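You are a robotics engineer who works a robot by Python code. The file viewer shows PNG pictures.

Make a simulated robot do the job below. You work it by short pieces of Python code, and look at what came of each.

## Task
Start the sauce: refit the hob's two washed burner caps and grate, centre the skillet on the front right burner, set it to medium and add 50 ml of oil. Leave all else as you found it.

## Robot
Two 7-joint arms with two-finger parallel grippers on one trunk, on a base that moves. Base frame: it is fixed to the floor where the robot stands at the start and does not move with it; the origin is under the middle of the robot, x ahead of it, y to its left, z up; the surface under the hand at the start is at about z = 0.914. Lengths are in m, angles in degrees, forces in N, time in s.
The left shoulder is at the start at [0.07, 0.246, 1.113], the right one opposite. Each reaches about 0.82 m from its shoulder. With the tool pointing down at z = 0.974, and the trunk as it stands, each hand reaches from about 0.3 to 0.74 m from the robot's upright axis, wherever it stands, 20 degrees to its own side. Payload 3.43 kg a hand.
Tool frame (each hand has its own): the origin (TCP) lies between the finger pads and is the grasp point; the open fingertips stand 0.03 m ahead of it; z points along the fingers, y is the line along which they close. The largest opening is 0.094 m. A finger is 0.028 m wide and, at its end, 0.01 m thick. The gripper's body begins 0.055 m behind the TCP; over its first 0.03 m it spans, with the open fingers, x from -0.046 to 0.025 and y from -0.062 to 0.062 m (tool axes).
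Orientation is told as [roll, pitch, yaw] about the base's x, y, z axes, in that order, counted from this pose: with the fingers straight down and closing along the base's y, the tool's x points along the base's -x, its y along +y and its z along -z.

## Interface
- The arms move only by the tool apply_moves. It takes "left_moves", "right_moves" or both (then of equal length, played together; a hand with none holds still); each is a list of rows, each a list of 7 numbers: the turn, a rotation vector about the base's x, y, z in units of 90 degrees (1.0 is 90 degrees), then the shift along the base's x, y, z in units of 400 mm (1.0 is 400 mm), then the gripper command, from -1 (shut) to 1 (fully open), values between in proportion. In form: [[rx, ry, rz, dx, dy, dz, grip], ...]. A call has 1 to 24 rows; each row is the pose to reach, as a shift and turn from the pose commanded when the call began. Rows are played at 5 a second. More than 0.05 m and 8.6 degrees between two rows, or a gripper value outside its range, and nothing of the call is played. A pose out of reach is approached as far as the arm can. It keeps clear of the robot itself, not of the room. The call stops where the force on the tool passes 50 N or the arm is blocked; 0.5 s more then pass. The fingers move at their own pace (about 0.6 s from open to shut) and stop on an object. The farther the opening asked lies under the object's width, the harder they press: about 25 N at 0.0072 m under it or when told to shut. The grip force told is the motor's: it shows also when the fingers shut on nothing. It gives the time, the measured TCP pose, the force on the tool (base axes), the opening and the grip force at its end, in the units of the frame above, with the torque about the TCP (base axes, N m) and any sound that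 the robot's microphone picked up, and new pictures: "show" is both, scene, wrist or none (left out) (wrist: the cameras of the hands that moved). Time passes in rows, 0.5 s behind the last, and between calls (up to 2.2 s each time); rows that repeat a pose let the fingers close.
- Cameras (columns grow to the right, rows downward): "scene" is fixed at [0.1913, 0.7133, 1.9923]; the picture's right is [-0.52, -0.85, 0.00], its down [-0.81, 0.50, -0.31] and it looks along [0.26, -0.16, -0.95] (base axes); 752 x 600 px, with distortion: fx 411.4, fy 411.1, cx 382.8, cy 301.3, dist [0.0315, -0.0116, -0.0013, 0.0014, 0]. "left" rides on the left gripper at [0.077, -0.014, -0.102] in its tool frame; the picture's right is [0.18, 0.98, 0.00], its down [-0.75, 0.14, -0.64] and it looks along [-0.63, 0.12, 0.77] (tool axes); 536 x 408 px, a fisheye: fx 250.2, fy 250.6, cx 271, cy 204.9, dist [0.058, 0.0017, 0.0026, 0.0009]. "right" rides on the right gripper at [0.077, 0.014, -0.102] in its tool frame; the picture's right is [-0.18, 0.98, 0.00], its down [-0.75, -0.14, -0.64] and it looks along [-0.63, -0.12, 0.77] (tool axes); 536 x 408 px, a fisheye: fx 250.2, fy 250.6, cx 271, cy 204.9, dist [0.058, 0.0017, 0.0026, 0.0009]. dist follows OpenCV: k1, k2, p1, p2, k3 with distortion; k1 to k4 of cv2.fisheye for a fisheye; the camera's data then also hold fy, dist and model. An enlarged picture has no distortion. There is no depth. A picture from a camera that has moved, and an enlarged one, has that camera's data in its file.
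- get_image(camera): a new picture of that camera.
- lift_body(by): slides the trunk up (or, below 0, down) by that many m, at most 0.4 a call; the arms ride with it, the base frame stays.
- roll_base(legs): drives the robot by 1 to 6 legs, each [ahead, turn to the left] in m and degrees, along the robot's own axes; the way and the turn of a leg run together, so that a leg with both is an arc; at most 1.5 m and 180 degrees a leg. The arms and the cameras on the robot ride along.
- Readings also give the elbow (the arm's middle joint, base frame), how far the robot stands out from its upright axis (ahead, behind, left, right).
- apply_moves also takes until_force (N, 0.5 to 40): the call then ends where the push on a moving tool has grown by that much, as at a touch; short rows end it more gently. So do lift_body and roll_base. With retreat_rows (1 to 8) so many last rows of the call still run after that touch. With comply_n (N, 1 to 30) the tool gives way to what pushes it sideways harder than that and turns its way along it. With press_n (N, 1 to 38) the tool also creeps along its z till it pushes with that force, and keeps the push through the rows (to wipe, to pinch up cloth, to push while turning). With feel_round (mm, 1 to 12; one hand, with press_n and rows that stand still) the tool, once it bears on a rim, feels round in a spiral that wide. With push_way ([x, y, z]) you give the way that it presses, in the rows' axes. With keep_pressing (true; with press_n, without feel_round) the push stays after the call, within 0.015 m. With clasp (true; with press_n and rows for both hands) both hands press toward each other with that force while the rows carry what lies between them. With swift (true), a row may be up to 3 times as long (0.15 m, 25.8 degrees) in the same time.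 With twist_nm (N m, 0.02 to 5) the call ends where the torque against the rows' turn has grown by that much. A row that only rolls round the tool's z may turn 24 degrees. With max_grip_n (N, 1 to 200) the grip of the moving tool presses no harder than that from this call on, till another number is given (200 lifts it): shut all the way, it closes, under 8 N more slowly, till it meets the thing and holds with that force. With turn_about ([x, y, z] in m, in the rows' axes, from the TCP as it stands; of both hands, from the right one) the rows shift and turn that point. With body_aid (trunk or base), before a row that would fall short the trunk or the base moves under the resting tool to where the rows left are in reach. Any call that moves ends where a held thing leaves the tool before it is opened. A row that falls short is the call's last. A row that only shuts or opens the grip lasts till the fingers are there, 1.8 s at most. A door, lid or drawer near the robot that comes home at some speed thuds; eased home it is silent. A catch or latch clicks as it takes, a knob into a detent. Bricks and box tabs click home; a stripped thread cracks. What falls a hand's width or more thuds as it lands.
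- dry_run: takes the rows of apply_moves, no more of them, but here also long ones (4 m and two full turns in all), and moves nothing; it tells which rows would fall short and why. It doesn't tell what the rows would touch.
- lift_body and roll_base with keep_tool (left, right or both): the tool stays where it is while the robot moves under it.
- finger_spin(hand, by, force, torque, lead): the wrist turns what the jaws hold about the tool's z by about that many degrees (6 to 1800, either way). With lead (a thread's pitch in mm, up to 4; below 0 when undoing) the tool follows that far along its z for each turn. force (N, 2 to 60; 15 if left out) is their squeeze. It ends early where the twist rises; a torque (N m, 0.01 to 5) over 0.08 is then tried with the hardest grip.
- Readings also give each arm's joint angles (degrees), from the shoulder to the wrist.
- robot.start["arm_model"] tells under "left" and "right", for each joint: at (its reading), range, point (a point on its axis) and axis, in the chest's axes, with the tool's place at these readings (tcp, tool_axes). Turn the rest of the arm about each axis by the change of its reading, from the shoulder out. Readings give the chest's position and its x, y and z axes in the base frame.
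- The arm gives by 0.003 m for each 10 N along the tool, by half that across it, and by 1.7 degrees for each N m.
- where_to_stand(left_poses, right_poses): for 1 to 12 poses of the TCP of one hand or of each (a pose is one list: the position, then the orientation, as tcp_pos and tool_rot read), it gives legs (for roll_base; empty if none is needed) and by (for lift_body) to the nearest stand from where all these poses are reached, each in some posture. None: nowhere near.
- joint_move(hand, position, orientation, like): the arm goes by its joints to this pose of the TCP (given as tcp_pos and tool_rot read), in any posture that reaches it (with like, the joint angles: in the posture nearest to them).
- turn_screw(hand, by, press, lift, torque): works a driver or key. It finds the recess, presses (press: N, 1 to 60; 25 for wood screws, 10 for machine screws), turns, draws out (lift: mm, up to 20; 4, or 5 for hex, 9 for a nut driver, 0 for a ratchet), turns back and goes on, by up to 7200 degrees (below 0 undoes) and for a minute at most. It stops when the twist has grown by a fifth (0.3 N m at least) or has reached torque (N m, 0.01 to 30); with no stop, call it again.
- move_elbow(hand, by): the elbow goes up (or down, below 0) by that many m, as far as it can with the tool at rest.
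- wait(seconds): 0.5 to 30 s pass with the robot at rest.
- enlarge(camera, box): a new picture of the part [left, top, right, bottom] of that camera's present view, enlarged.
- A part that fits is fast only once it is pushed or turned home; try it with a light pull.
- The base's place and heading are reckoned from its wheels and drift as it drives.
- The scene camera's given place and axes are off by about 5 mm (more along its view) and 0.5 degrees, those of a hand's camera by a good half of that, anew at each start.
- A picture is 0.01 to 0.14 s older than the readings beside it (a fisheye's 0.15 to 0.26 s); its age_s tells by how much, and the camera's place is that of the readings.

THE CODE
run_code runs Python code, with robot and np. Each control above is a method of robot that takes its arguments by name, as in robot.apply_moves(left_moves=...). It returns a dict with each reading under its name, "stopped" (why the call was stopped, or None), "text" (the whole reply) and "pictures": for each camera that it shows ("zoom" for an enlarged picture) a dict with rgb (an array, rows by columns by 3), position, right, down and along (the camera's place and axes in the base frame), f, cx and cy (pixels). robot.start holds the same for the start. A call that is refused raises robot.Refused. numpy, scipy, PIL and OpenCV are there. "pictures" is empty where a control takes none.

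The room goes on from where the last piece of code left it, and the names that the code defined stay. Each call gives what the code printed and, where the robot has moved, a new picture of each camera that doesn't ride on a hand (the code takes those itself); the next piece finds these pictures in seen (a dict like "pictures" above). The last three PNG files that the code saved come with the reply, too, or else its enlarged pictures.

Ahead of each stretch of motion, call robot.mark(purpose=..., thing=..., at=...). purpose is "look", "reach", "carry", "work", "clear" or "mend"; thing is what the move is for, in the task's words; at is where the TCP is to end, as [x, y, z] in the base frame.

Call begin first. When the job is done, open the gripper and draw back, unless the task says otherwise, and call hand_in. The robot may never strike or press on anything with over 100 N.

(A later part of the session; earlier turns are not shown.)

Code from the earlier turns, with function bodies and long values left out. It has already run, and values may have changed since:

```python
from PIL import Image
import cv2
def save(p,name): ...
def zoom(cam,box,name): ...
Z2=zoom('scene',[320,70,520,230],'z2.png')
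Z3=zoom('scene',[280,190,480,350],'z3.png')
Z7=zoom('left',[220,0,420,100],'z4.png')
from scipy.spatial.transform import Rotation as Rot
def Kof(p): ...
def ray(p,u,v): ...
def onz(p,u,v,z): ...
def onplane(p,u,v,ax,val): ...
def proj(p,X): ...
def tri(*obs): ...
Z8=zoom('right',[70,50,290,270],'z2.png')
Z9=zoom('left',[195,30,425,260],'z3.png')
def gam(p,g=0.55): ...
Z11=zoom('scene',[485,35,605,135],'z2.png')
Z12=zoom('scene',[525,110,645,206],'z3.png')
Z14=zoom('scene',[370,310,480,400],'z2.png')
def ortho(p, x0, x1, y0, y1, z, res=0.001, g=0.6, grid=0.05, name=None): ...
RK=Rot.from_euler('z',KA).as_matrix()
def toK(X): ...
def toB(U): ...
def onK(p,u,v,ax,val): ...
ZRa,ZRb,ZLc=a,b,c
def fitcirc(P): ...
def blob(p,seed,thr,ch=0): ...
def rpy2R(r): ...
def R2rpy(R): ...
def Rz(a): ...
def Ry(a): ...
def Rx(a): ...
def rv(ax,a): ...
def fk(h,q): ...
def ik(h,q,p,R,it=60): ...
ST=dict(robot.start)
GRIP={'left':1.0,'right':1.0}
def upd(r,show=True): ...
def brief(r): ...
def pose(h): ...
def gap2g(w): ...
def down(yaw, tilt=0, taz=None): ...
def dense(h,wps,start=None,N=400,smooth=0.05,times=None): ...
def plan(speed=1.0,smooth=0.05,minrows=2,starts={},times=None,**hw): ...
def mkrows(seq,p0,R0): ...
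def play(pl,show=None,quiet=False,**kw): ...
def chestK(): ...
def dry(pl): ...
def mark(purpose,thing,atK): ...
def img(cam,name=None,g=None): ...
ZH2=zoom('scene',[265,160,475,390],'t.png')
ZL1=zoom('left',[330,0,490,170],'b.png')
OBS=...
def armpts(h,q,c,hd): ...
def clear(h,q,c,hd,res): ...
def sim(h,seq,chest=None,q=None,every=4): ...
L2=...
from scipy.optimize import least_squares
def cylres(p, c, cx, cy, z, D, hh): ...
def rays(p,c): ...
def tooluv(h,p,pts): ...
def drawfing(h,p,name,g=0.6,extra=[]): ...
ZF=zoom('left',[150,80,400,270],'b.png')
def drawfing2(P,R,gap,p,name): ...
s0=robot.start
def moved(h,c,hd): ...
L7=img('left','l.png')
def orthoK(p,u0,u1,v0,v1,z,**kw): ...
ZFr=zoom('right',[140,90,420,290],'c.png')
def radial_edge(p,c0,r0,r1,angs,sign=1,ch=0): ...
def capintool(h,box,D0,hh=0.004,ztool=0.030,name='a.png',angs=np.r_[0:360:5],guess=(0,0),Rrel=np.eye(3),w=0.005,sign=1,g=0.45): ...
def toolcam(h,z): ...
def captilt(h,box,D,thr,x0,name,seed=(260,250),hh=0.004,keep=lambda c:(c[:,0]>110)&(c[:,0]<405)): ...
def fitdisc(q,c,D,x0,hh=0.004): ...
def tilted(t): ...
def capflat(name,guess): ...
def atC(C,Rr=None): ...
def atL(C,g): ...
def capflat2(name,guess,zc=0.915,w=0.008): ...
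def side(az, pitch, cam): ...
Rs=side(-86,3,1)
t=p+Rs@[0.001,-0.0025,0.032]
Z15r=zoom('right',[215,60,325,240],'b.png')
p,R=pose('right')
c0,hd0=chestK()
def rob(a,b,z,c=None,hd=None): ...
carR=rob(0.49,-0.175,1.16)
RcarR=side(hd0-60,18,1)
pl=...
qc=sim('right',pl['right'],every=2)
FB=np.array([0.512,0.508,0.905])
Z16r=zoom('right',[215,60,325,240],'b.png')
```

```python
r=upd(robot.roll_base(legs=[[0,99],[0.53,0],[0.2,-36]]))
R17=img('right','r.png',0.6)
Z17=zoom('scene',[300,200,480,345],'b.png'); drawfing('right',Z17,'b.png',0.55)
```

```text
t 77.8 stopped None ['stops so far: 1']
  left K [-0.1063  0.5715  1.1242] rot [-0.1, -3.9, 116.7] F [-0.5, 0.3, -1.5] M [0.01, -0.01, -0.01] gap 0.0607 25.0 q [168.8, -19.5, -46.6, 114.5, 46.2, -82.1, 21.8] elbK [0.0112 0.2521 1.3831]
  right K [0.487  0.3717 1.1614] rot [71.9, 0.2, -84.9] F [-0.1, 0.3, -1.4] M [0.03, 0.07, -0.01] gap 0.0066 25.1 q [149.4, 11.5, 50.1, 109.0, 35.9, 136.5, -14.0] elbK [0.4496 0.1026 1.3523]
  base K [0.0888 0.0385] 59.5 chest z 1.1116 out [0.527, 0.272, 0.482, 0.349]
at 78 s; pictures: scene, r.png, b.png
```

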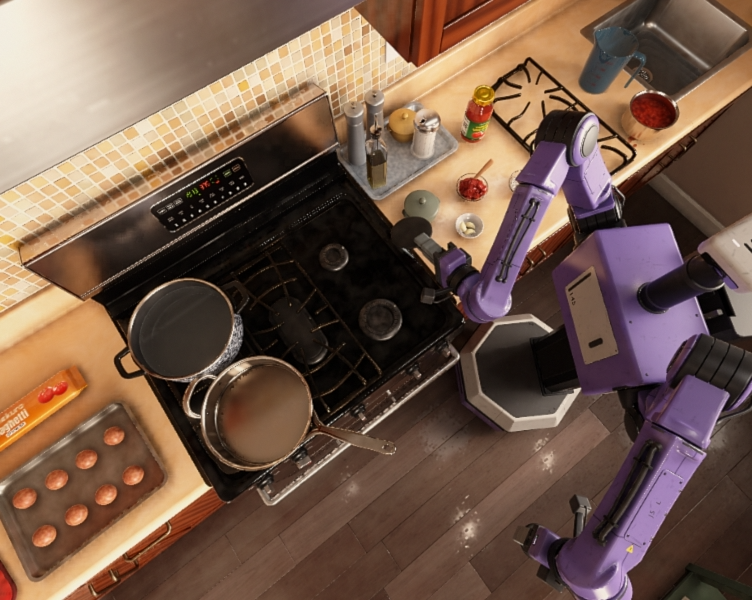

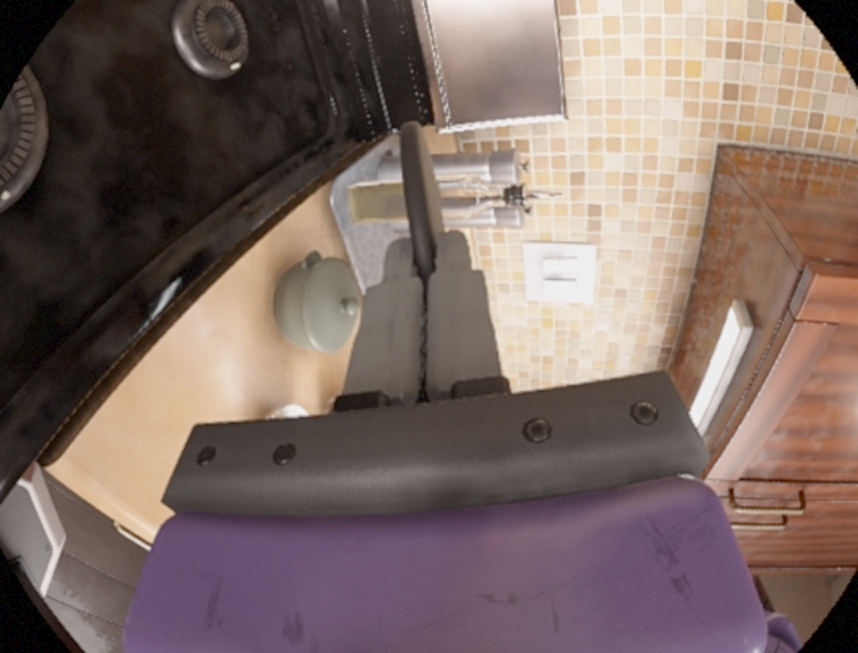

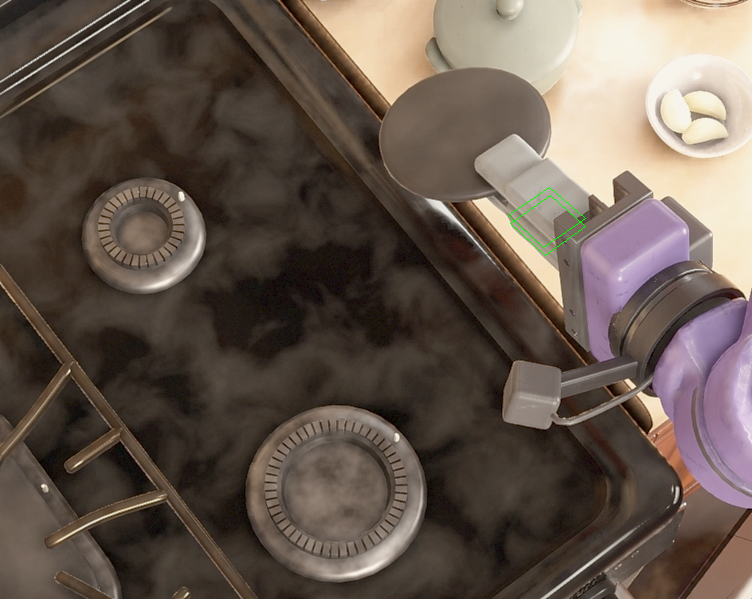

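```python
Z17a=zoom('right',[90,0,190,80],'a.png'); save(gam(Z17a,0.55),'a.png')
Z17b=zoom('right',[160,50,380,230],'b.png')
Z17d=zoom('right',[0,30,50,140],'d.png')
Z17c=zoom('scene',[495,485,615,600],'c.png'); 
P17={h:(np.array(ST[h+'_tcp_pos']),rpy2R(ST[h+'_tool_rot']),ST[h+'_finger_gap']) for h in('left','right')}
drawfing2(*P17['left'],Z17c,'c.png')
Z17e=zoom('scene',[385,205,475,280],'e.png'); drawfing2(*P17['right'],Z17e,'e.png')
def hcat(names,out):
    ims=[np.array(Image.open(n).convert('RGB')) for n in names]; H=max(i.shape[0] for i in ims)
    save(np.concatenate([np.pad(i,((0,H-i.shape[0]),(0,0),(0,0))) for i in ims],1),out)
save(gam(Z17d,0.55),'d.png')
hcat(['a.png','b.png','d.png'],'m1.png'); hcat(['c.png'],'m2.png'); hcat(['e.png'],'m3.png')
```

```text
c.png -1 0 [[301.0, 304.0], [270.0, 380.0]]
c.png -1 0.01 [[276.0, 288.0], [245.0, 363.0]]
c.png 1 0 [[454.0, 404.0], [424.0, 481.0]]
c.png 1 0.01 [[479.0, 420.0], [450.0, 498.0]]
e.png -1 0 [[315.0, 391.0], [393.0, 337.0]]
e.png -1 0.01 [[318.0, 413.0], [396.0, 359.0]]
e.png 1 0 [[312.0, 376.0], [391.0, 322.0]]
e.png 1 0.01 [[308.0, 353.0], [388.0, 298.0]]
at 78 s; pictures: m1.png, m2.png, m3.png
```

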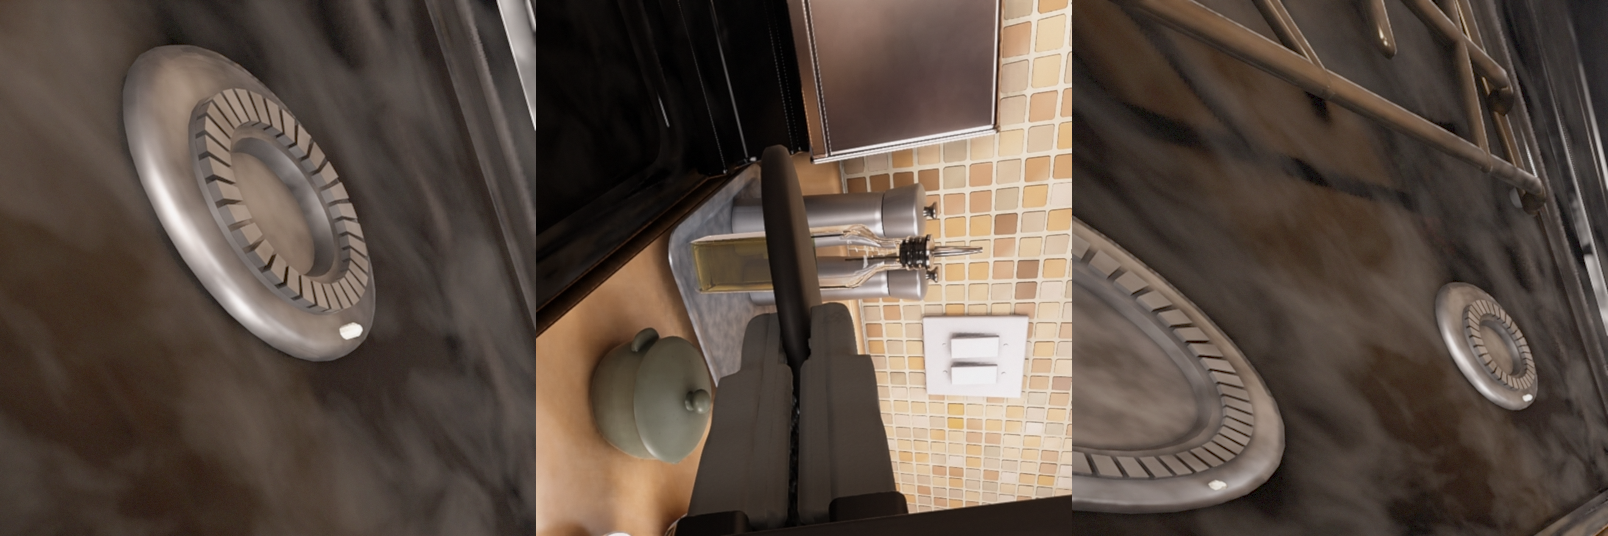

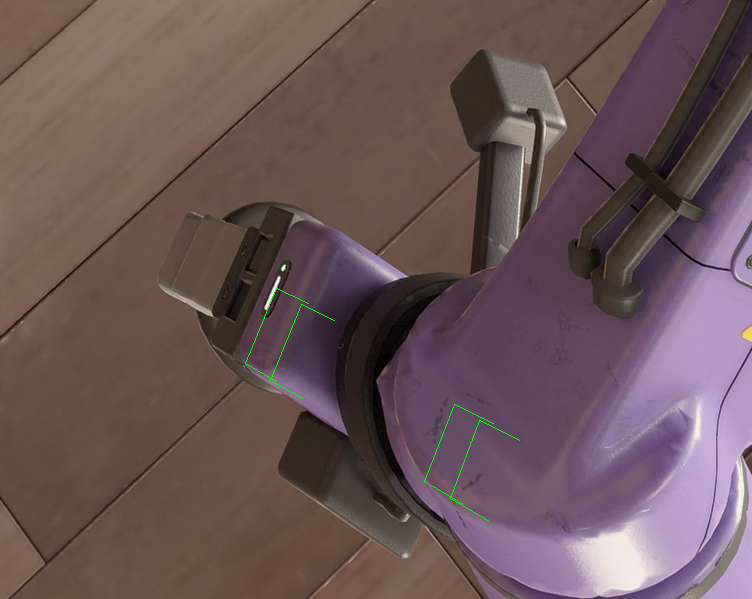

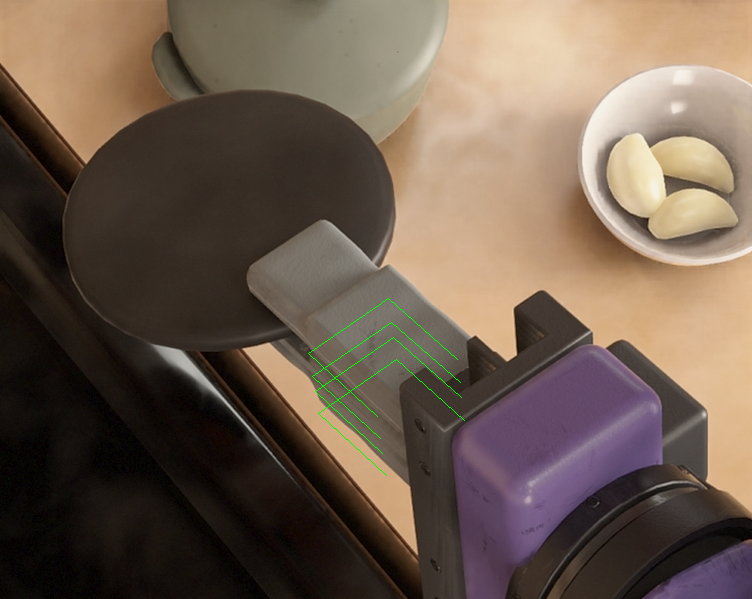

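```python
def camfix(p,d):
    # d: shift along right/down/along (m) and small turn about them (deg)
    A=np.stack([p['right'],p['down'],p['along']],1); q=dict(p); q['position']=p['position']+A@d[:3]
    A2=A@Rot.from_rotvec(d[3:],degrees=True).as_matrix(); q['right'],q['down'],q['along']=A2.T; return q
def odo(p,o):
    q=dict(p); R=Rz(o[2]); q['position']=R@p['position']+[o[0],o[1],0]
    for k in('right','down','along'): q[k]=R@p[k]
    return q
# observations: name -> [(camera, stand, picture, u, v)]
OB={'ignR':[('s',0,Z17,181,195),('l',0,Z9,192,494),('r',0,ZRb,403,10),('r',3,Z17a,354,329)],
'ignF':[('s',0,Z17,397,437),('l',0,Z9,211,309),('r',3,Z17d,1219-1072,484)],
'knob':[('s',0,Z2,385,487),('r',0,ZRb,164,73),('r',3,Z17b,699-536,401)],
'spout':[('s',0,Z2,209,170),('r',0,ZRb,354,403),('r',3,Z17b,981-536,249)],
'collar':[('s',0,Z2,211,218),('r',0,ZRb,308,343),('r',3,Z17b,928-536,252)],
'knobR':[('s',0,Z14,535,291),('l',0,Z7,136,206)],'knob2':[('s',0,Z14,341,443),('l',0,Z7,302,228)],
'g1':[('s',0,Z12,366,283),('r',0,Z8,311,279),('l',2,L7,368/1.6,118/1.6)],
'g2':[('s',0,Z12,432,256),('r',0,Z8,269,281),('l',2,L7,342/1.6,76/1.6)],
'g3':[('s',0,Z12,480,228),('r',0,Z8,237,288),('l',2,L7,313/1.6,98/1.6)],
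'g4':[('s',0,Z12,442,196),('r',0,Z8,254,310),('l',2,L7,265/1.6,121/1.6)],
'g5':[('s',0,Z11,283,279),('l',1,ZL1,227,272)],'g6':[('s',0,Z11,326,290),('l',1,ZL1,193,275)],
'g7':[('s',0,Z11,234,311),('l',1,ZL1,277,209),('l',2,L7,172/1.6,316/1.6)],'g8':[('s',0,Z11,229,353),('l',1,ZL1,293,149),('l',1,L2,732/1.6,232/1.6),('l',2,L7,190/1.6,299/1.6)][:3],
'g9':[('s',0,Z11,284,402),('l',1,ZL1,255,98),('l',1,L2,719/1.6,191/1.6),('l',2,L7,190/1.6,299/1.6)],
'g10':[('s',0,Z11,364,394),('l',1,ZL1,177,148),('l',1,L2,665/1.6,198/1.6),('l',2,L7,173/1.6,263/1.6)],
'g11':[('s',0,Z11,409,366),('l',1,ZL1,136,209),('l',1,L2,623/1.6,226/1.6),('l',2,L7,146/1.6,239/1.6)],
'g12':[('s',0,Z11,379,338),('l',1,ZL1,158,232),('l',1,L2,636/1.6,247/1.6),('l',2,L7,135/1.6,250/1.6)],
}
OB['g7']=OB['g7'][:2]
P0={h:(np.array(s0[h+'_tcp_pos']),rpy2R(s0[h+'_tool_rot']),s0[h+'_finger_gap']) for h in('left','right')}
def fpt(P,x,s,t): return P[0]+P[1]@[x,s*(P[2]/2+t),0.03]
KN=[('s',0,Z3,fpt(P0['left'],.014,1,.01),532,451),('s',0,Z12,fpt(P0['right'],.014,1,.01),298,316),('s',0,Z12,fpt(P0['right'],-.014,1,.01),249,262),('s',0,Z12,fpt(P0['right'],.014,-1,0),514,195),
('s',3,Z17e,fpt(P17['right'],.014,1,.01),246,270),('s',3,Z17e,fpt(P17['right'],-.014,1,.01),326,216),('s',3,Z17c,fpt(P17['left'],.014,-1,.01),187,210),('s',3,Z17c,fpt(P17['left'],-.014,-1,.01),156,285)]
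# finger corners in the hand cameras: (camera, picture, predicted uv, seen uv, distance)
FC=[('l',ZF,(132,206),(120,207),0.149),('l',ZF,(402,254),(390,255),0.157),('l',ZF,(372,319),(360,319),0.17),('r',ZFr,(109,229),(110,224),0.158),('r',ZFr,(137,288),(137,284),0.172),('r',ZFr,(374,184),(377,178),0.15)]
def BA(NS):
    names=list(OB); X0=np.concatenate([tri(*[(p,u,v) for c,s,p,u,v in OB[n]])[0] for n in names])
    def unpack(x): return {'s':x[0:6],'l':x[6:12],'r':x[12:18]},np.r_[[[0,0,0]],x[18:18+3*NS].reshape(-1,3)],x[18+3*NS:].reshape(-1,3)
    RC={}
    def cr(p,u,v):
        k=(id(p),u,v)
        if k not in RC: d=ray(p,u,v); RC[k]=np.array([d@p['right'],d@p['down'],d@p['along']])
        return RC[k]
    def err(q,p,X,u,v):
        d=X-q['position']; d=np.array([d@q['right'],d@q['down'],d@q['along']]); return d/np.linalg.norm(d)-cr(p,u,v)
    def res(x):
        C,O,X=unpack(x); r=[C['s']/[.005,.005,.008,.5,.5,.5],C['l']/[.003,.003,.003,.35,.35,.35],C['r']/[.003,.003,.003,.35,.35,.35],(O[1:]/[.05,.05,3]).ravel()]
        for n,P in zip(names,X):
            for c,s,p,u,v in OB[n]: r.append(err(odo(camfix(p,C[c]),O[s]),p,P,u,v)/(0.0008 if c=='s' else 0.004))
        for c,s,p,P,u,v in KN: r.append(err(camfix(p,C[c]),p,Rz(O[s][2])@P+[O[s][0],O[s][1],0],u,v)/0.0015)
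        for c,p,a,b,d in FC: r.append(err(camfix(p,C[c]),p,p['position']+d*ray(p,*a),*b)/0.005)
        return np.concatenate(r)
    f=least_squares(res,np.r_[np.zeros(18+3*NS),X0],loss='soft_l1',x_scale='jac',max_nfev=25); C,O,X=unpack(f.x)
    print('cost',f.cost,len(f.fun),'max',abs(f.fun).max()); print(C); print(O)
    return C,O,{n:toK(P) for n,P in zip(names,X)}
CAL,ODO,PTS=BA(3)
for n in PTS: print(n,PTS[n])
```

```text
cost 92.62495748657139 240 max 20.198437196482413
{'s': array([-0.0046, -0.0023, -0.0034, -0.1278,  0.3942, -0.1255]), 'l': array([ 0.003 ,  0.0023, -0.0016,  0.8876,  0.1823,  0.3771]), 'r': array([-0.0007,  0.0017,  0.0021,  0.1688,  0.0162, -0.0451])}
[[ 0.      0.      0.    ]
 [ 0.001   0.0071 -0.7078]
 [ 0.0398  0.0597 -5.4936]
 [ 0.0233  0.0078 -1.0357]]
ignR [0.7384 0.4659 0.9128]
ignF [0.5079 0.455  0.9104]
knob [0.6889 0.2193 0.9823]
spout [0.8554 0.2548 1.1808]
collar [0.8522 0.2562 1.14  ]
knobR [0.3186 0.4094 0.8531]
knob2 [0.3196 0.5144 0.8523]
g1 [ 0.5311 -0.2876  0.9315]
g2 [ 0.5214 -0.3213  0.9354]
g3 [ 0.5128 -0.3164  0.9755]
g4 [ 0.5394 -0.3284  0.9619]
g5 [ 0.8323 -0.3456  0.9396]
g6 [ 0.8127 -0.3587  0.9396]
g7 [ 0.831  -0.3077  0.9415]
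g8 [ 0.8115 -0.2843  0.9442]
g9 [ 0.7693 -0.2829  0.9466]
g10 [ 0.7472 -0.3194  0.9461]
g11 [ 0.7473 -0.3536  0.944 ]
g12 [ 0.7703 -0.3549  0.9433]
at 78 s; pictures: none, as the robot has not moved
```

```python
for n,uv in zip(['g1','g2','g3','g4'],[(390,167),(368,118),(342,76),(313,98)]): OB[n][2]=('l',2,L7,uv[0]/1.6,uv[1]/1.6)
CAL,ODO,PTS=BA(3)
for n in PTS: print(n,PTS[n])
```

```text
cost 15.929849672401856 240 max 2.655964153350132
{'s': array([-0.004 , -0.0006, -0.0039, -0.0425,  0.347 , -0.1487]), 'l': array([ 0.0025,  0.0024, -0.0012,  0.9296,  0.3378,  0.4719]), 'r': array([-0.0008,  0.0017,  0.002 ,  0.1803,  0.055 ,  0.0102])}
[[ 0.      0.      0.    ]
 [-0.0007 -0.0016 -0.139 ]
 [ 0.0211 -0.0016 -0.9434]
 [ 0.0233  0.0079 -1.0161]]
ignR [0.7386 0.4664 0.9132]
ignF [0.5079 0.4554 0.9108]
knob [0.6892 0.2196 0.9825]
spout [0.8558 0.255  1.1811]
collar [0.8526 0.2564 1.1403]
knobR [0.3187 0.4101 0.8554]
knob2 [0.3196 0.5148 0.8538]
g1 [ 0.5282 -0.2709  0.951 ]
g2 [ 0.5196 -0.3079  0.9509]
g3 [ 0.5171 -0.3404  0.9489]
g4 [ 0.5419 -0.3408  0.9476]
g5 [ 0.8331 -0.3454  0.9405]
g6 [ 0.8137 -0.3588  0.9403]
g7 [ 0.8317 -0.3076  0.9423]
g8 [ 0.8122 -0.2844  0.9446]
g9 [ 0.7701 -0.2833  0.9461]
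g10 [ 0.7483 -0.3204  0.9457]
g11 [ 0.7486 -0.3545  0.9444]
g12 [ 0.7714 -0.3552  0.9439]
at 78 s; pictures: none, as the robot has not moved
```

```python
OD=ODO[3].copy()
def W(P): return toK(Rz(OD[2])@np.array(P,float)+[OD[0],OD[1],0])
def pose(h): return W(ST[h+'_tcp_pos']), RK.T@Rz(OD[2])@rpy2R(ST[h+'_tool_rot'])
def chestK(): return W(ST['chest position']),ST['robot x, y, heading'][2]+OD[2]-6
def mkrows(seq,p0,R0):
    M=Rz(-OD[2])@RK
    return [[*(M@Rot.from_matrix(R@R0.T).as_rotvec(degrees=True)/90),*(M@(p-p0)/0.4),g] for p,R,g in seq]
def mark(purpose,thing,atK): robot.mark(purpose=purpose,thing=thing,at=[round(float(x),3) for x in Rz(-OD[2])@(toB(atK)-[OD[0],OD[1],0])])
def fix(p,cam,o=None):
    q=camfix(p,CAL[cam[0]]); return q if cam[0]=='s' else odo(q,OD if o is None else o)
def brief(r):
    print('t',r.get('time_s'),'stopped',r['stopped'],[l for l in r['text'].split('\n') if not any(l.startswith(s) for s in ('time_s','left_','right_','trunk','robot x','stands','chest','stopped in','stops so'))])
    for h in('left','right'):
        if h+'_tcp_pos' in r: print(' ',h,'K',W(r[h+'_tcp_pos']),'rot',r[h+'_tool_rot'],'F',r[h+'_ft_force'],'M',r[h+'_moment'],'gap',r[h+'_finger_gap'],r[h+'_grasp_force'],'q',np.round(r[h+'_joint angles']),'elb',np.round(W(r[h+'_elbow']),2))
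    print('  base',*chestK())
def zoomf(cam,box,name=None,g=0.55):
    z=fix(robot.enlarge(camera=cam,box=box)['pictures']['zoom'],cam)
    if name: save(gam(z,g),name)
    return z
def imgf(cam,name=None,g=0.6): return fix(img(cam,name,g),cam)
def circ(c,D,z,n=60): a=np.linspace(0,2*np.pi,n); return np.c_[c[0]+D/2*np.cos(a),c[1]+D/2*np.sin(a),np.full(n,z)]
def draw(p,curves,name,g=0.5,scale=1):
    im=cv2.resize(gam(p,g),None,fx=scale,fy=scale,interpolation=cv2.INTER_CUBIC).copy()
    for E in curves:
        for uv in proj(p,np.array(E)@RK.T): cv2.circle(im,tuple(np.round((uv+.5)*scale-.5).astype(int).tolist()),1,(0,255,0),-1)
    save(im,name)
def fitring(obs,x0):
    def res(x): return np.concatenate([[np.linalg.norm(onK(p,u,v,2,x[2])[:2]-x[:2])-x[3]/2 for u,v in c] for p,c in obs])
    f=least_squares(res,x0); print(f.x,np.std(f.fun)); return f.x
sZ=fix(Z17,'s'); ra=fix(Z17a,'r'); rd=fix(Z17d,'r'); l9=fix(Z9,'l',[0,0,0])
RBx=fitring([(sZ,[(99,228),(141,186),(183,227),(141,269),(111,198),(171,257)]),(ra,[(228,89),(195,120),(206,178),(245,250),(290,295),(335,312),(366,280),(358,220),(325,155),(275,105)])],[0.73,0.5,0.91,0.06])
FBx=fitring([(sZ,[(266,489),(336,419),(407,488),(337,559),(286,439),(387,538)]),(rd,[(1253-1072,420),(1235-1072,355),(1190-1072,300),(1120-1072,258),(1230-1072,462),(1170-1072,477),(1100-1072,474)])],[0.51,0.5,0.91,0.095])
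print('base rim'); fitring([(sZ,[(82,235),(144,178),(205,236),(144,294)]),(ra,[(165,45),(123,100),(145,195),(205,290),(270,345),(325,361),(374,300),(240,70)])],[0.73,0.5,0.9,0.085])
fitring([(sZ,[(247,492),(336,405),(426,493),(337,582)]),(rd,[(1285-1072,440),(1265-1072,370),(1215-1072,308),(1140-1072,255),(1250-1072,492),(1170-1072,512),(1100-1072,510)])],[0.51,0.5,0.9,0.12])
orthoK(fix(ZH2,'s'),0.33,0.92,0.28,0.68,0.912,res=0.0006,g=0.42,name='a.png');
```

```text
[0.7347 0.5032 0.9152 0.0622] 0.0010437261475709685
[0.5035 0.5095 0.9203 0.0955] 0.0014642163548857937
base rim
[0.7346 0.5027 0.9009 0.089 ] 0.0010462929087330017
[0.5036 0.5093 0.9075 0.1216] 0.0012842654097611943
at 78 s; pictures: a.png
```

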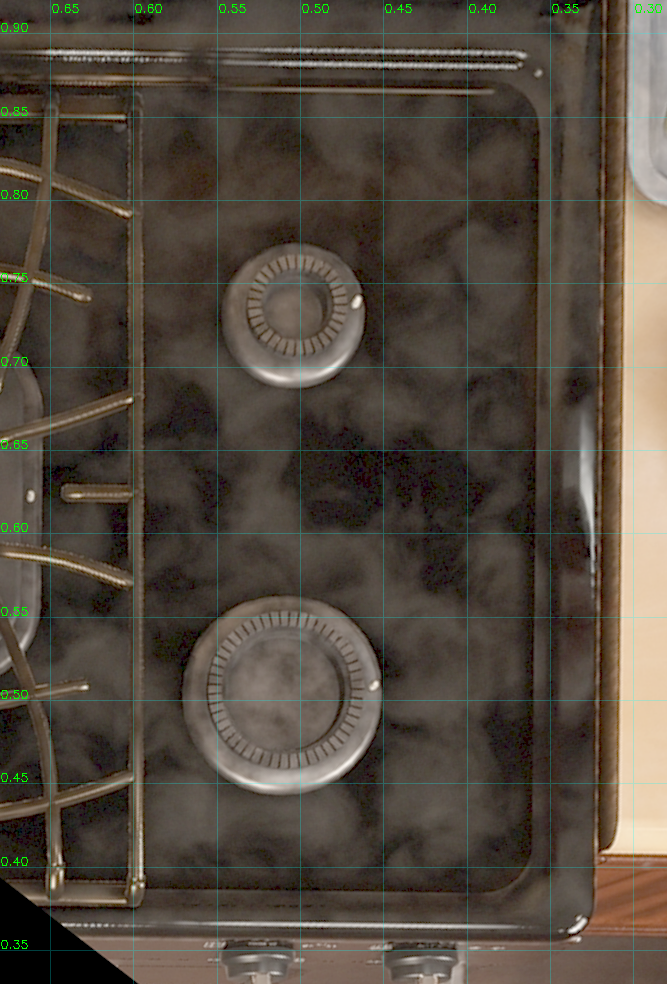

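```python
OBS['counter']=[(0.39,1.05),(-0.68,0.315),(0,0.914)]; OBS['stove']=[(0.35,1.05),(0.31,1.08),(0,0.9)]
q=toolcam('right',fix(R17,'r'))
for uv in[(163,497),(708,458),(665,370),(190,423)]: print(onplane(q,uv[0]/1.6,uv[1]/1.6,0,0.025))
FB=np.array([0.5040,0.5088,0.9165]); RB=np.array([0.7347,0.5032,0.916])
PH=28; Rf=side(PH,26,1); es=Rz(PH)@[1,0,0]
FE=np.array([-0.001,-0.0035,0.1075])
tF=FB+es*0.040-Rf@FE; print(tF)
pl=plan(right=[(tF+[0,0,0.06],Rf),(tF+[0,0,0.014],Rf)])
sim('right',pl['right']); dry(pl)
mark('carry','large burner cap',tF)
r=play(pl)
R18=imgf('right'); S18=zoomf('scene',[335,275,435,355])
p,R=pose('right'); a=np.linspace(0,2*np.pi,60); capc=np.c_[-0.001+0.0485*np.cos(a),0*a,0.059+0.0485*np.sin(a)]@R.T+p
draw(R18,[circ(FB,0.095,FB[2]),circ(FB,0.122,0.903),capc],'a.png',scale=2); draw(S18,[circ(FB,0.095,FB[2]),circ(FB,0.122,0.903),capc],'b.png')
```

```text
[ 0.025  -0.0468 -0.077 ]
[ 0.025   0.0428 -0.0782]
[ 0.025   0.043  -0.0603]
[ 0.025  -0.0483 -0.0597]
[0.4549 0.4838 0.9668]
0 [0.512 0.379 1.149] [147.  11.  51. 109.  35. 135. -13.] err 0.000 elb [0.48 0.1  1.34] {}
4 [0.458 0.478 1.032] [125.   9.  59. 105.  25. 114.  -3.] err 0.000 elb [0.5  0.18 1.26] {}
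6 [0.455 0.484 0.981] [118.   7.  56. 104.  21. 112.   2.] err 0.000 elb [0.5  0.2  1.24] {'stove': (0.021, 'finger')}
7 rows: every row is in reach
t 79.7 stopped None ["right joints allow a turn about the tool's z of: [250.0, -190.0]"]
  left K [-0.0717  0.5792  1.1241] rot [-0.1, -3.9, 116.7] F [0.5, -0.6, -0.3] M [0.01, 0.0, -0.04] gap 0.0607 25.0 q [169. -20. -47. 114.  46. -82.  22.] elb [0.04 0.26 1.38]
  right K [0.4523 0.4857 0.9797] rot [63.7, 0.0, -55.1] F [0.2, 0.8, -2.4] M [-0.09, 0.06, 0.0] gap 0.0066 25.0 q [119.   6.  56. 103.  22. 112.   2.] elb [0.5  0.2  1.24]
  base [0.1117 0.0457 1.1116] 58.48386072163518
at 80 s; pictures: scene, a.png, b.png
```

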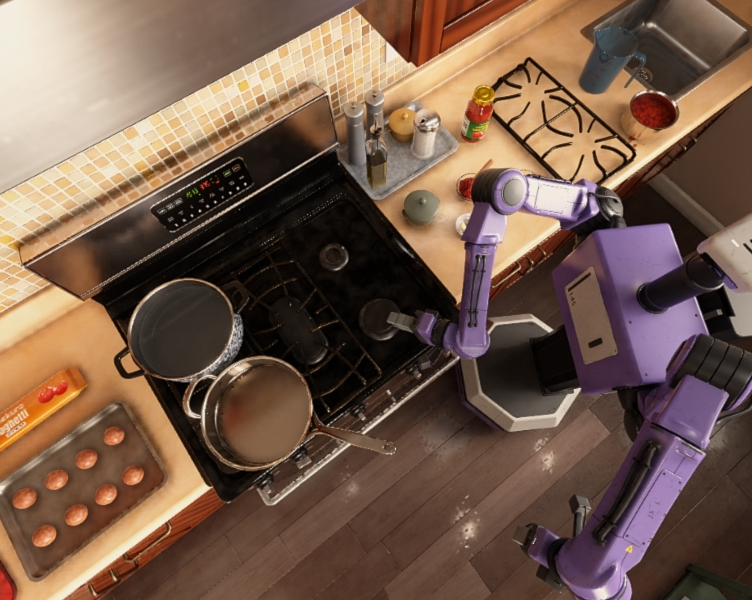

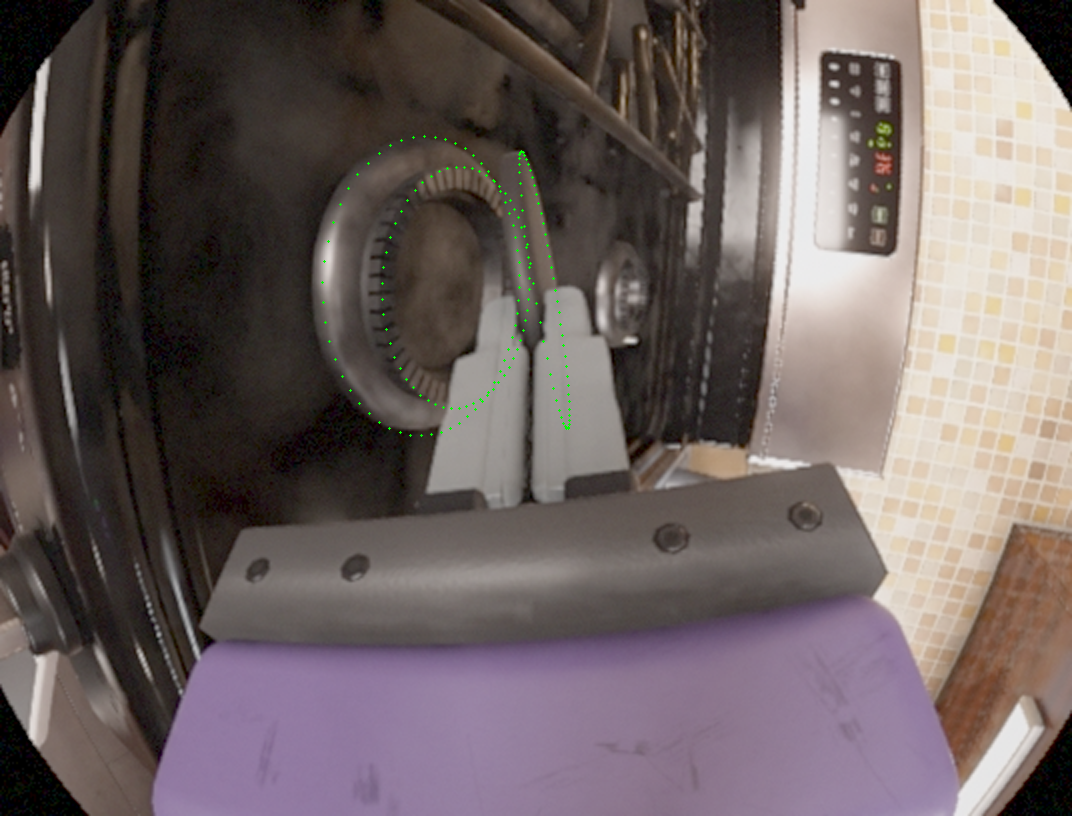

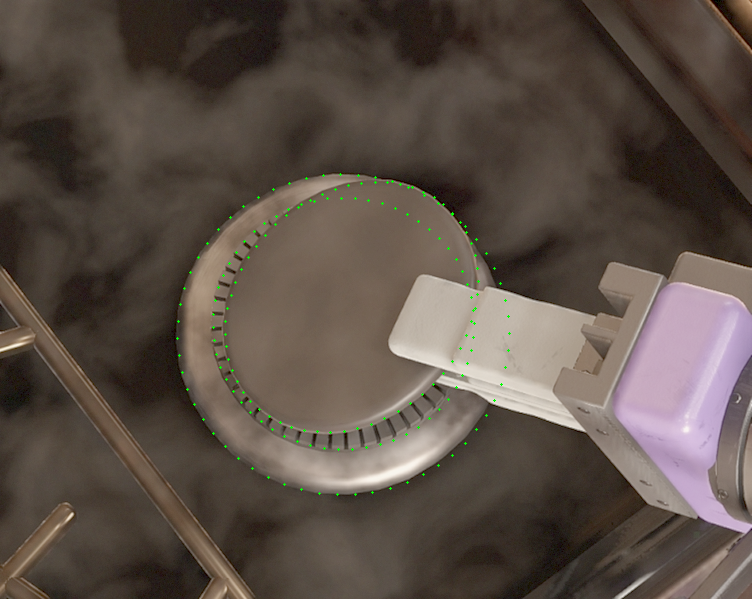

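```python
p,R=pose('right'); t=tF+es*0.002-[0,0,0.005]
r=play({'right':[(p+(t-p)*[min(1,2*s),min(1,2*s),s],Rf,-1) for s in(0.3,0.55,0.7,0.8,0.9,1)]},until_force=2)
p,R=pose('right'); print('far edge',p+R@FE)
R19=zoomf('right',[130,50,330,250],'a.png'); S19=zoomf('scene',[335,275,435,355],'b.png')
```

```text
t 81.4 stopped stopped in row 6 (right hand): the force on the tool changed by as much as was asked; the commanded pose now lies on the row's line, as far along as the tool got ["right joints allow a turn about the tool's z of: [250.0, -180.0]"]
  left K [-0.0718  0.579   1.124 ] rot [-0.1, -3.9, 116.7] F [0.4, 0.6, -1.5] M [-0.03, 0.02, 0.0] gap 0.0607 24.7 q [169. -20. -47. 114.  46. -82.  22.] elb [0.04 0.26 1.38]
  right K [0.4573 0.4843 0.9683] rot [64.7, -0.1, -54.6] F [0.7, 0.1, -1.9] M [-0.04, 0.06, -0.04] gap 0.0066 25.4 q [118.   6.  54. 104.  21. 111.   4.] elb [0.51 0.2  1.23]
  base [0.1116 0.0455 1.1116] 58.48386072163518
far edge [0.542  0.5288 0.9192]
at 81 s; pictures: scene, a.png, b.png
```

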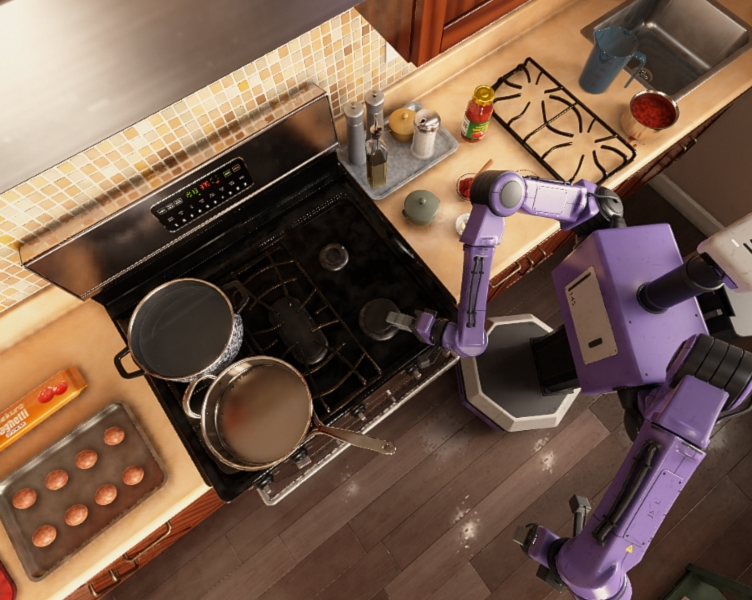

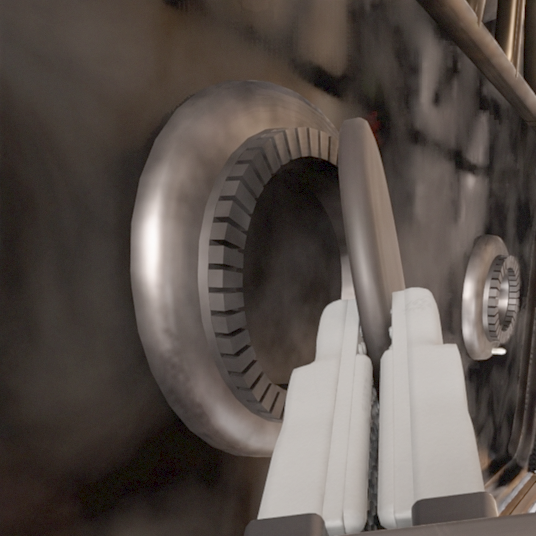

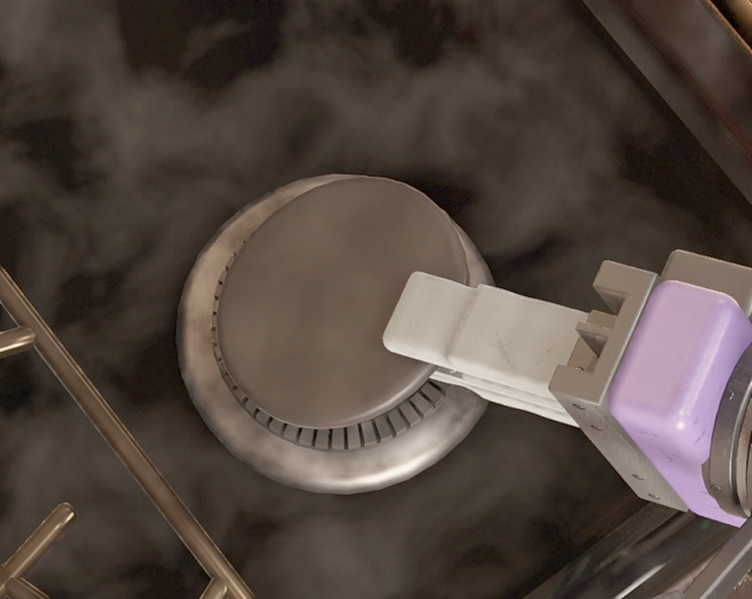

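```python
en=Rz(PH)@[0,1,0]
def tipat(s,z,gap,n=0.0015,Rr=None):
    Rr=Rf if Rr is None else Rr
    P=FB+es*s+en*n; P[2]=z; return (P-Rr@[0,-gap/2,0.03],Rr,gap2g(gap))
seq=[tipat(-0.027,0.9495,0.0066)[:2]+(-1,),tipat(-0.029,0.946,0.016),tipat(-0.032,0.940,0.024),tipat(-0.035,0.934,0.033),tipat(-0.040,0.928,0.042),tipat(-0.046,0.9225,0.05),tipat(-0.054,0.917,0.058),tipat(-0.060,0.911,0.065)]
mark('carry','large burner cap',seq[-1][0])
r=play({'right':seq})
R20=zoomf('right',[130,50,330,250],'a.png'); S20=zoomf('scene',[335,275,435,355],'b.png')
```

```text
t 83.9 stopped stopped in row 8 (right hand): the force on the tool passed its limit at 51 N (the readings are from after the stop); the commanded pose is now the measured one ["right joints allow a turn about the tool's z of: [240.0, -150.0]"]
  left K [-0.0725  0.5778  1.1249] rot [-0.2, -3.9, 116.8] F [-0.2, -0.5, -1.0] M [0.01, -0.02, -0.01] gap 0.0607 24.7 q [169. -20. -47. 114.  46. -82.  22.] elb [0.04 0.25 1.38]
  right K [0.4512 0.4819 0.965 ] rot [68.9, 0.1, -55.2] F [-0.8, -0.5, -1.3] M [-0.02, 0.04, -0.04] gap 0.055 0.9 q [118.   2.  52. 103.  19. 114.   6.] elb [0.49 0.21 1.23]
  base [0.1111 0.0459 1.1128] 58.78386072163518
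at 84 s; hardest force stop 51 N; pictures: scene, a.png, b.png
```

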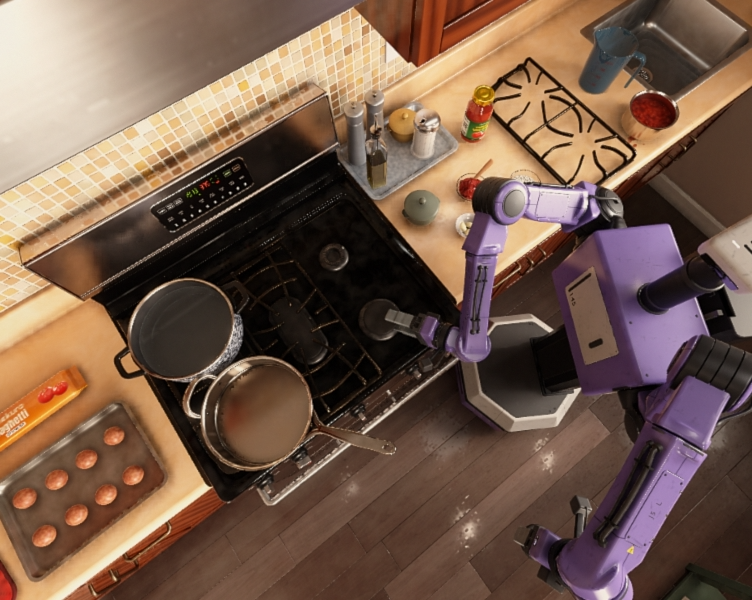

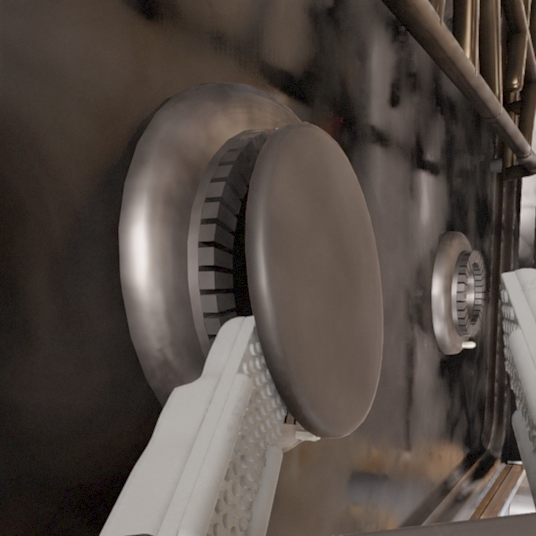

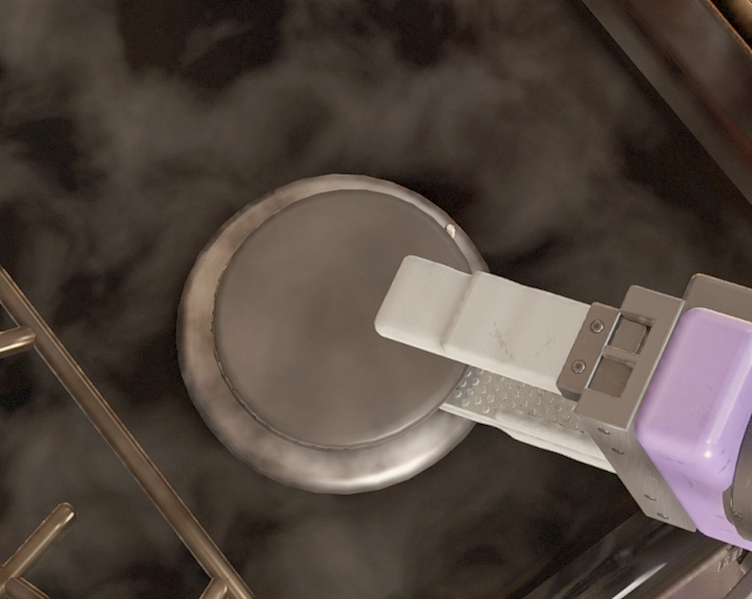

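```python
GRIP['right']=gap2g(0.055)
p,R=pose('right'); tip=p+R@[0,-0.0275,0.03]; s0_,n0_=(tip-FB)@es,(tip-FB)@en; print(s0_,n0_,tip[2])
seq=[tipat(s0_+ds,tip[2]+0.0012,0.055,n0_,side(PH,pt,1)) for ds,pt in[(0,25),(-0.002,30),(-0.005,34),(-0.009,36),(-0.014,37),(-0.02,38),(-0.024,38)]]
sim('right',seq)
mark('clear','large burner cap',seq[-1][0])
r=play({'right':seq})
R20=zoomf('right',[130,50,330,250],'a.png'); S20=zoomf('scene',[335,275,435,355],'b.png')
```

```text
-0.04113834018344469 0.0010126547609769373 0.9285439290745392
0 [0.453 0.483 0.967] [118.   5.  54. 104.  21. 112.   5.] err 0.000 elb [0.5  0.2  1.23] {'stove': (0.007, 'finger')}
1 [0.455 0.484 0.969] [117.   8.  57. 104.  24. 110.   2.] err 0.000 elb [0.51 0.2  1.23] {'stove': (0.01, 'finger')}
2 [0.454 0.484 0.969] [116.  11.  59. 103.  27. 108.   0.] err 0.000 elb [0.52 0.19 1.23] {'stove': (0.013, 'finger')}
3 [0.452 0.482 0.97 ] [116.  11.  60. 103.  28. 108.  -1.] err 0.000 elb [0.52 0.19 1.23] {'stove': (0.014, 'finger')}
4 [0.448 0.48  0.97 ] [116.  12.  61. 104.  29. 108.  -1.] err 0.000 elb [0.52 0.19 1.23] {'stove': (0.015, 'finger')}
5 [0.444 0.478 0.97 ] [116.  12.  61. 104.  30. 108.  -1.] err 0.000 elb [0.52 0.19 1.23] {'stove': (0.016, 'finger')}
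6 [0.44  0.476 0.97 ] [116.  11.  61. 104.  30. 108.  -1.] err 0.000 elb [0.52 0.19 1.23] {'stove': (0.015, 'finger')}
t 85.8 stopped None ["right joints allow a turn about the tool's z of: [260.0, -190.0]"]
  left K [-0.0707  0.5782  1.1239] rot [-0.1, -3.9, 116.7] F [0.8, 1.0, -0.7] M [0.01, 0.04, 0.04] gap 0.0607 25.0 q [169. -20. -47. 115.  46. -82.  22.] elb [0.04 0.26 1.39]
  right K [0.4405 0.4783 0.9701] rot [51.0, 0.1, -55.0] F [0.2, 0.7, 0.4] M [-0.01, -0.01, -0.01] gap 0.0551 0.0 q [116.  12.  62. 104.  31. 108.  -1.] elb [0.52 0.19 1.23]
  base [0.1117 0.0439 1.1139] 58.683860721635185
at 86 s; pictures: scene, a.png, b.png
```

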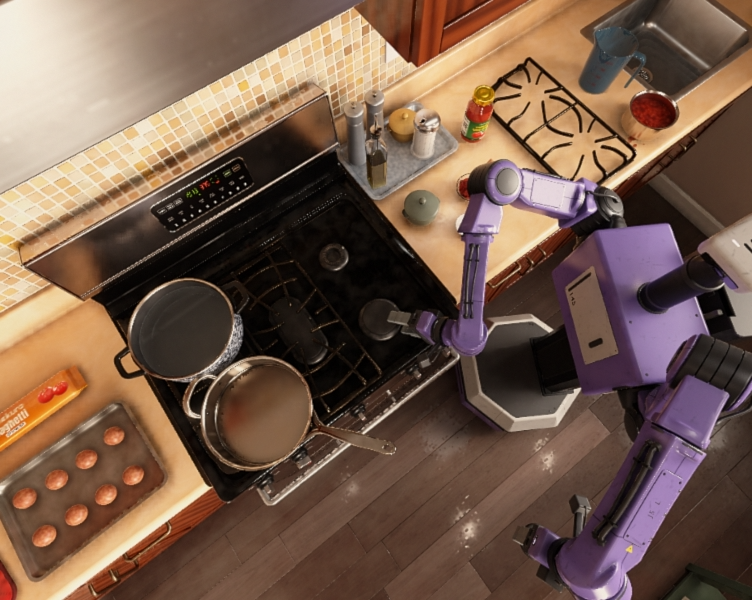

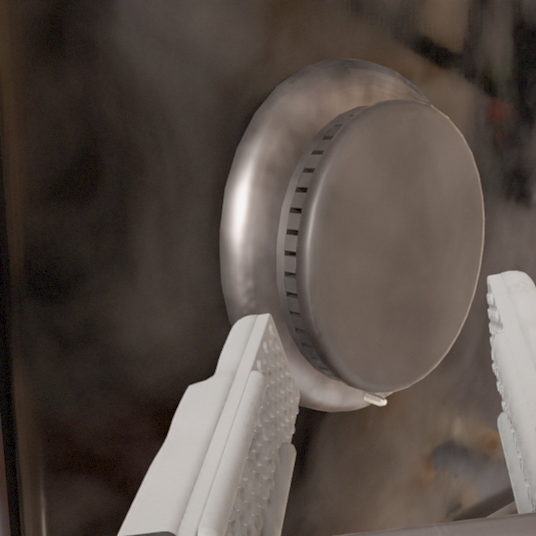

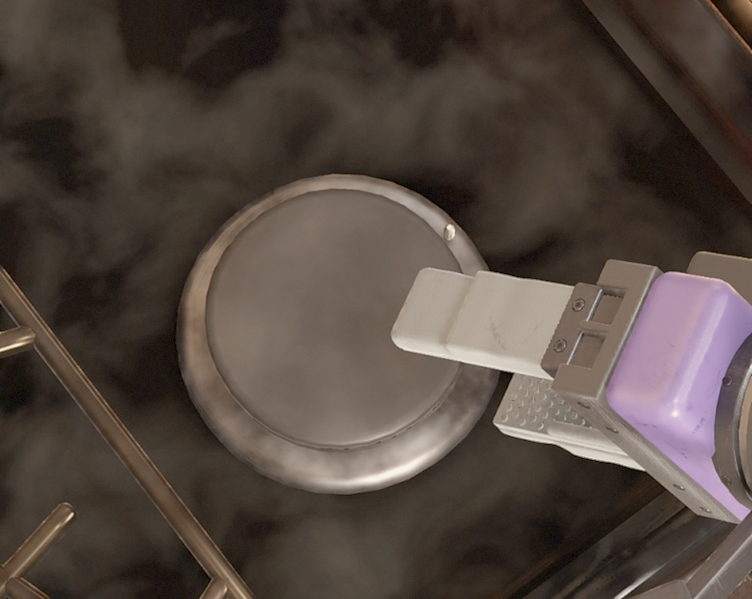

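```python
def ringedge(p,c,D,z,angs,w=0.004,sign=1):
    im=cv2.GaussianBlur(gam(p,0.55).astype(np.float32).mean(2),(0,0),1.0); out=[]
    for a in np.radians(angs):
        rr=np.arange(D/2-w,D/2+w,0.0001); P=np.c_[c[0]+rr*np.cos(a),c[1]+rr*np.sin(a),np.full(len(rr),z)]
        uv=proj(p,P@RK.T).astype(np.float32); v=cv2.remap(im,uv[None,:,0],uv[None,:,1],cv2.INTER_LINEAR)[0]; out.append(uv[np.argmax(sign*np.gradient(v))])
    return np.array(out)
def ringfit(p,e,z,x0):
    P=np.array([onK(p,u,v,2,z)[:2] for u,v in e]); f=least_squares(lambda x:np.linalg.norm(P-x[:2],axis=1)-x[2]/2,x0,loss='soft_l1',f_scale=0.0003); return f.x,np.median(abs(f.fun))
S21=zoomf('scene',[350,295,410,343],'b.png'); R21=zoomf('right',[205,65,320,215],'a.png')
e=ringedge(S21,FB+[0.001,0.001,0],0.097,0.92,np.r_[-100:190:5]); print('cap',ringfit(S21,e,0.920,[*FB[:2],0.097]))
e=ringedge(S21,FB,0.122,0.903,np.r_[-100:190:5],sign=-1); print('base',ringfit(S21,e,0.902,[*FB[:2],0.12]))
e=ringedge(sZ,FB,0.095,0.916,np.r_[0:360:4],w=0.003); print('crown',ringfit(sZ,e,0.915,[*FB[:2],0.095]))
e=ringedge(sZ,RB,0.062,0.916,np.r_[0:360:4],w=0.003); print('rear crown',ringfit(sZ,e,0.915,[*RB[:2],0.06]))
e=ringedge(sZ,RB,0.089,0.902,np.r_[0:360:4],sign=-1); print('rear base',ringfit(sZ,e,0.902,[*RB[:2],0.09]))
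orthoK(S21,0.43,0.58,0.435,0.585,0.92,res=0.00025,grid=0.01*5,name='c.png'); orthoK(sZ,0.43,0.58,0.435,0.585,0.916,res=0.00025,grid=0.05,name='d.png'); hcat(['c.png','d.png'],'m1.png'); hcat(['a.png','b.png'],'m2.png'); hcat(['a.png'],'m3.png')
```

```text
cap (array([0.5063, 0.5094, 0.0968]), np.float64(0.00021820049118380716))
base (array([0.5047, 0.5092, 0.1205]), np.float64(0.0004458625455659622))
crown (array([0.5051, 0.5095, 0.0961]), np.float64(0.0006146549474258869))
rear crown (array([0.7325, 0.5025, 0.0624]), np.float64(0.0007032341377458552))
rear base (array([0.7358, 0.5024, 0.0859]), np.float64(0.0007062830023026601))
at 86 s; pictures: m1.png, m2.png, m3.png
```

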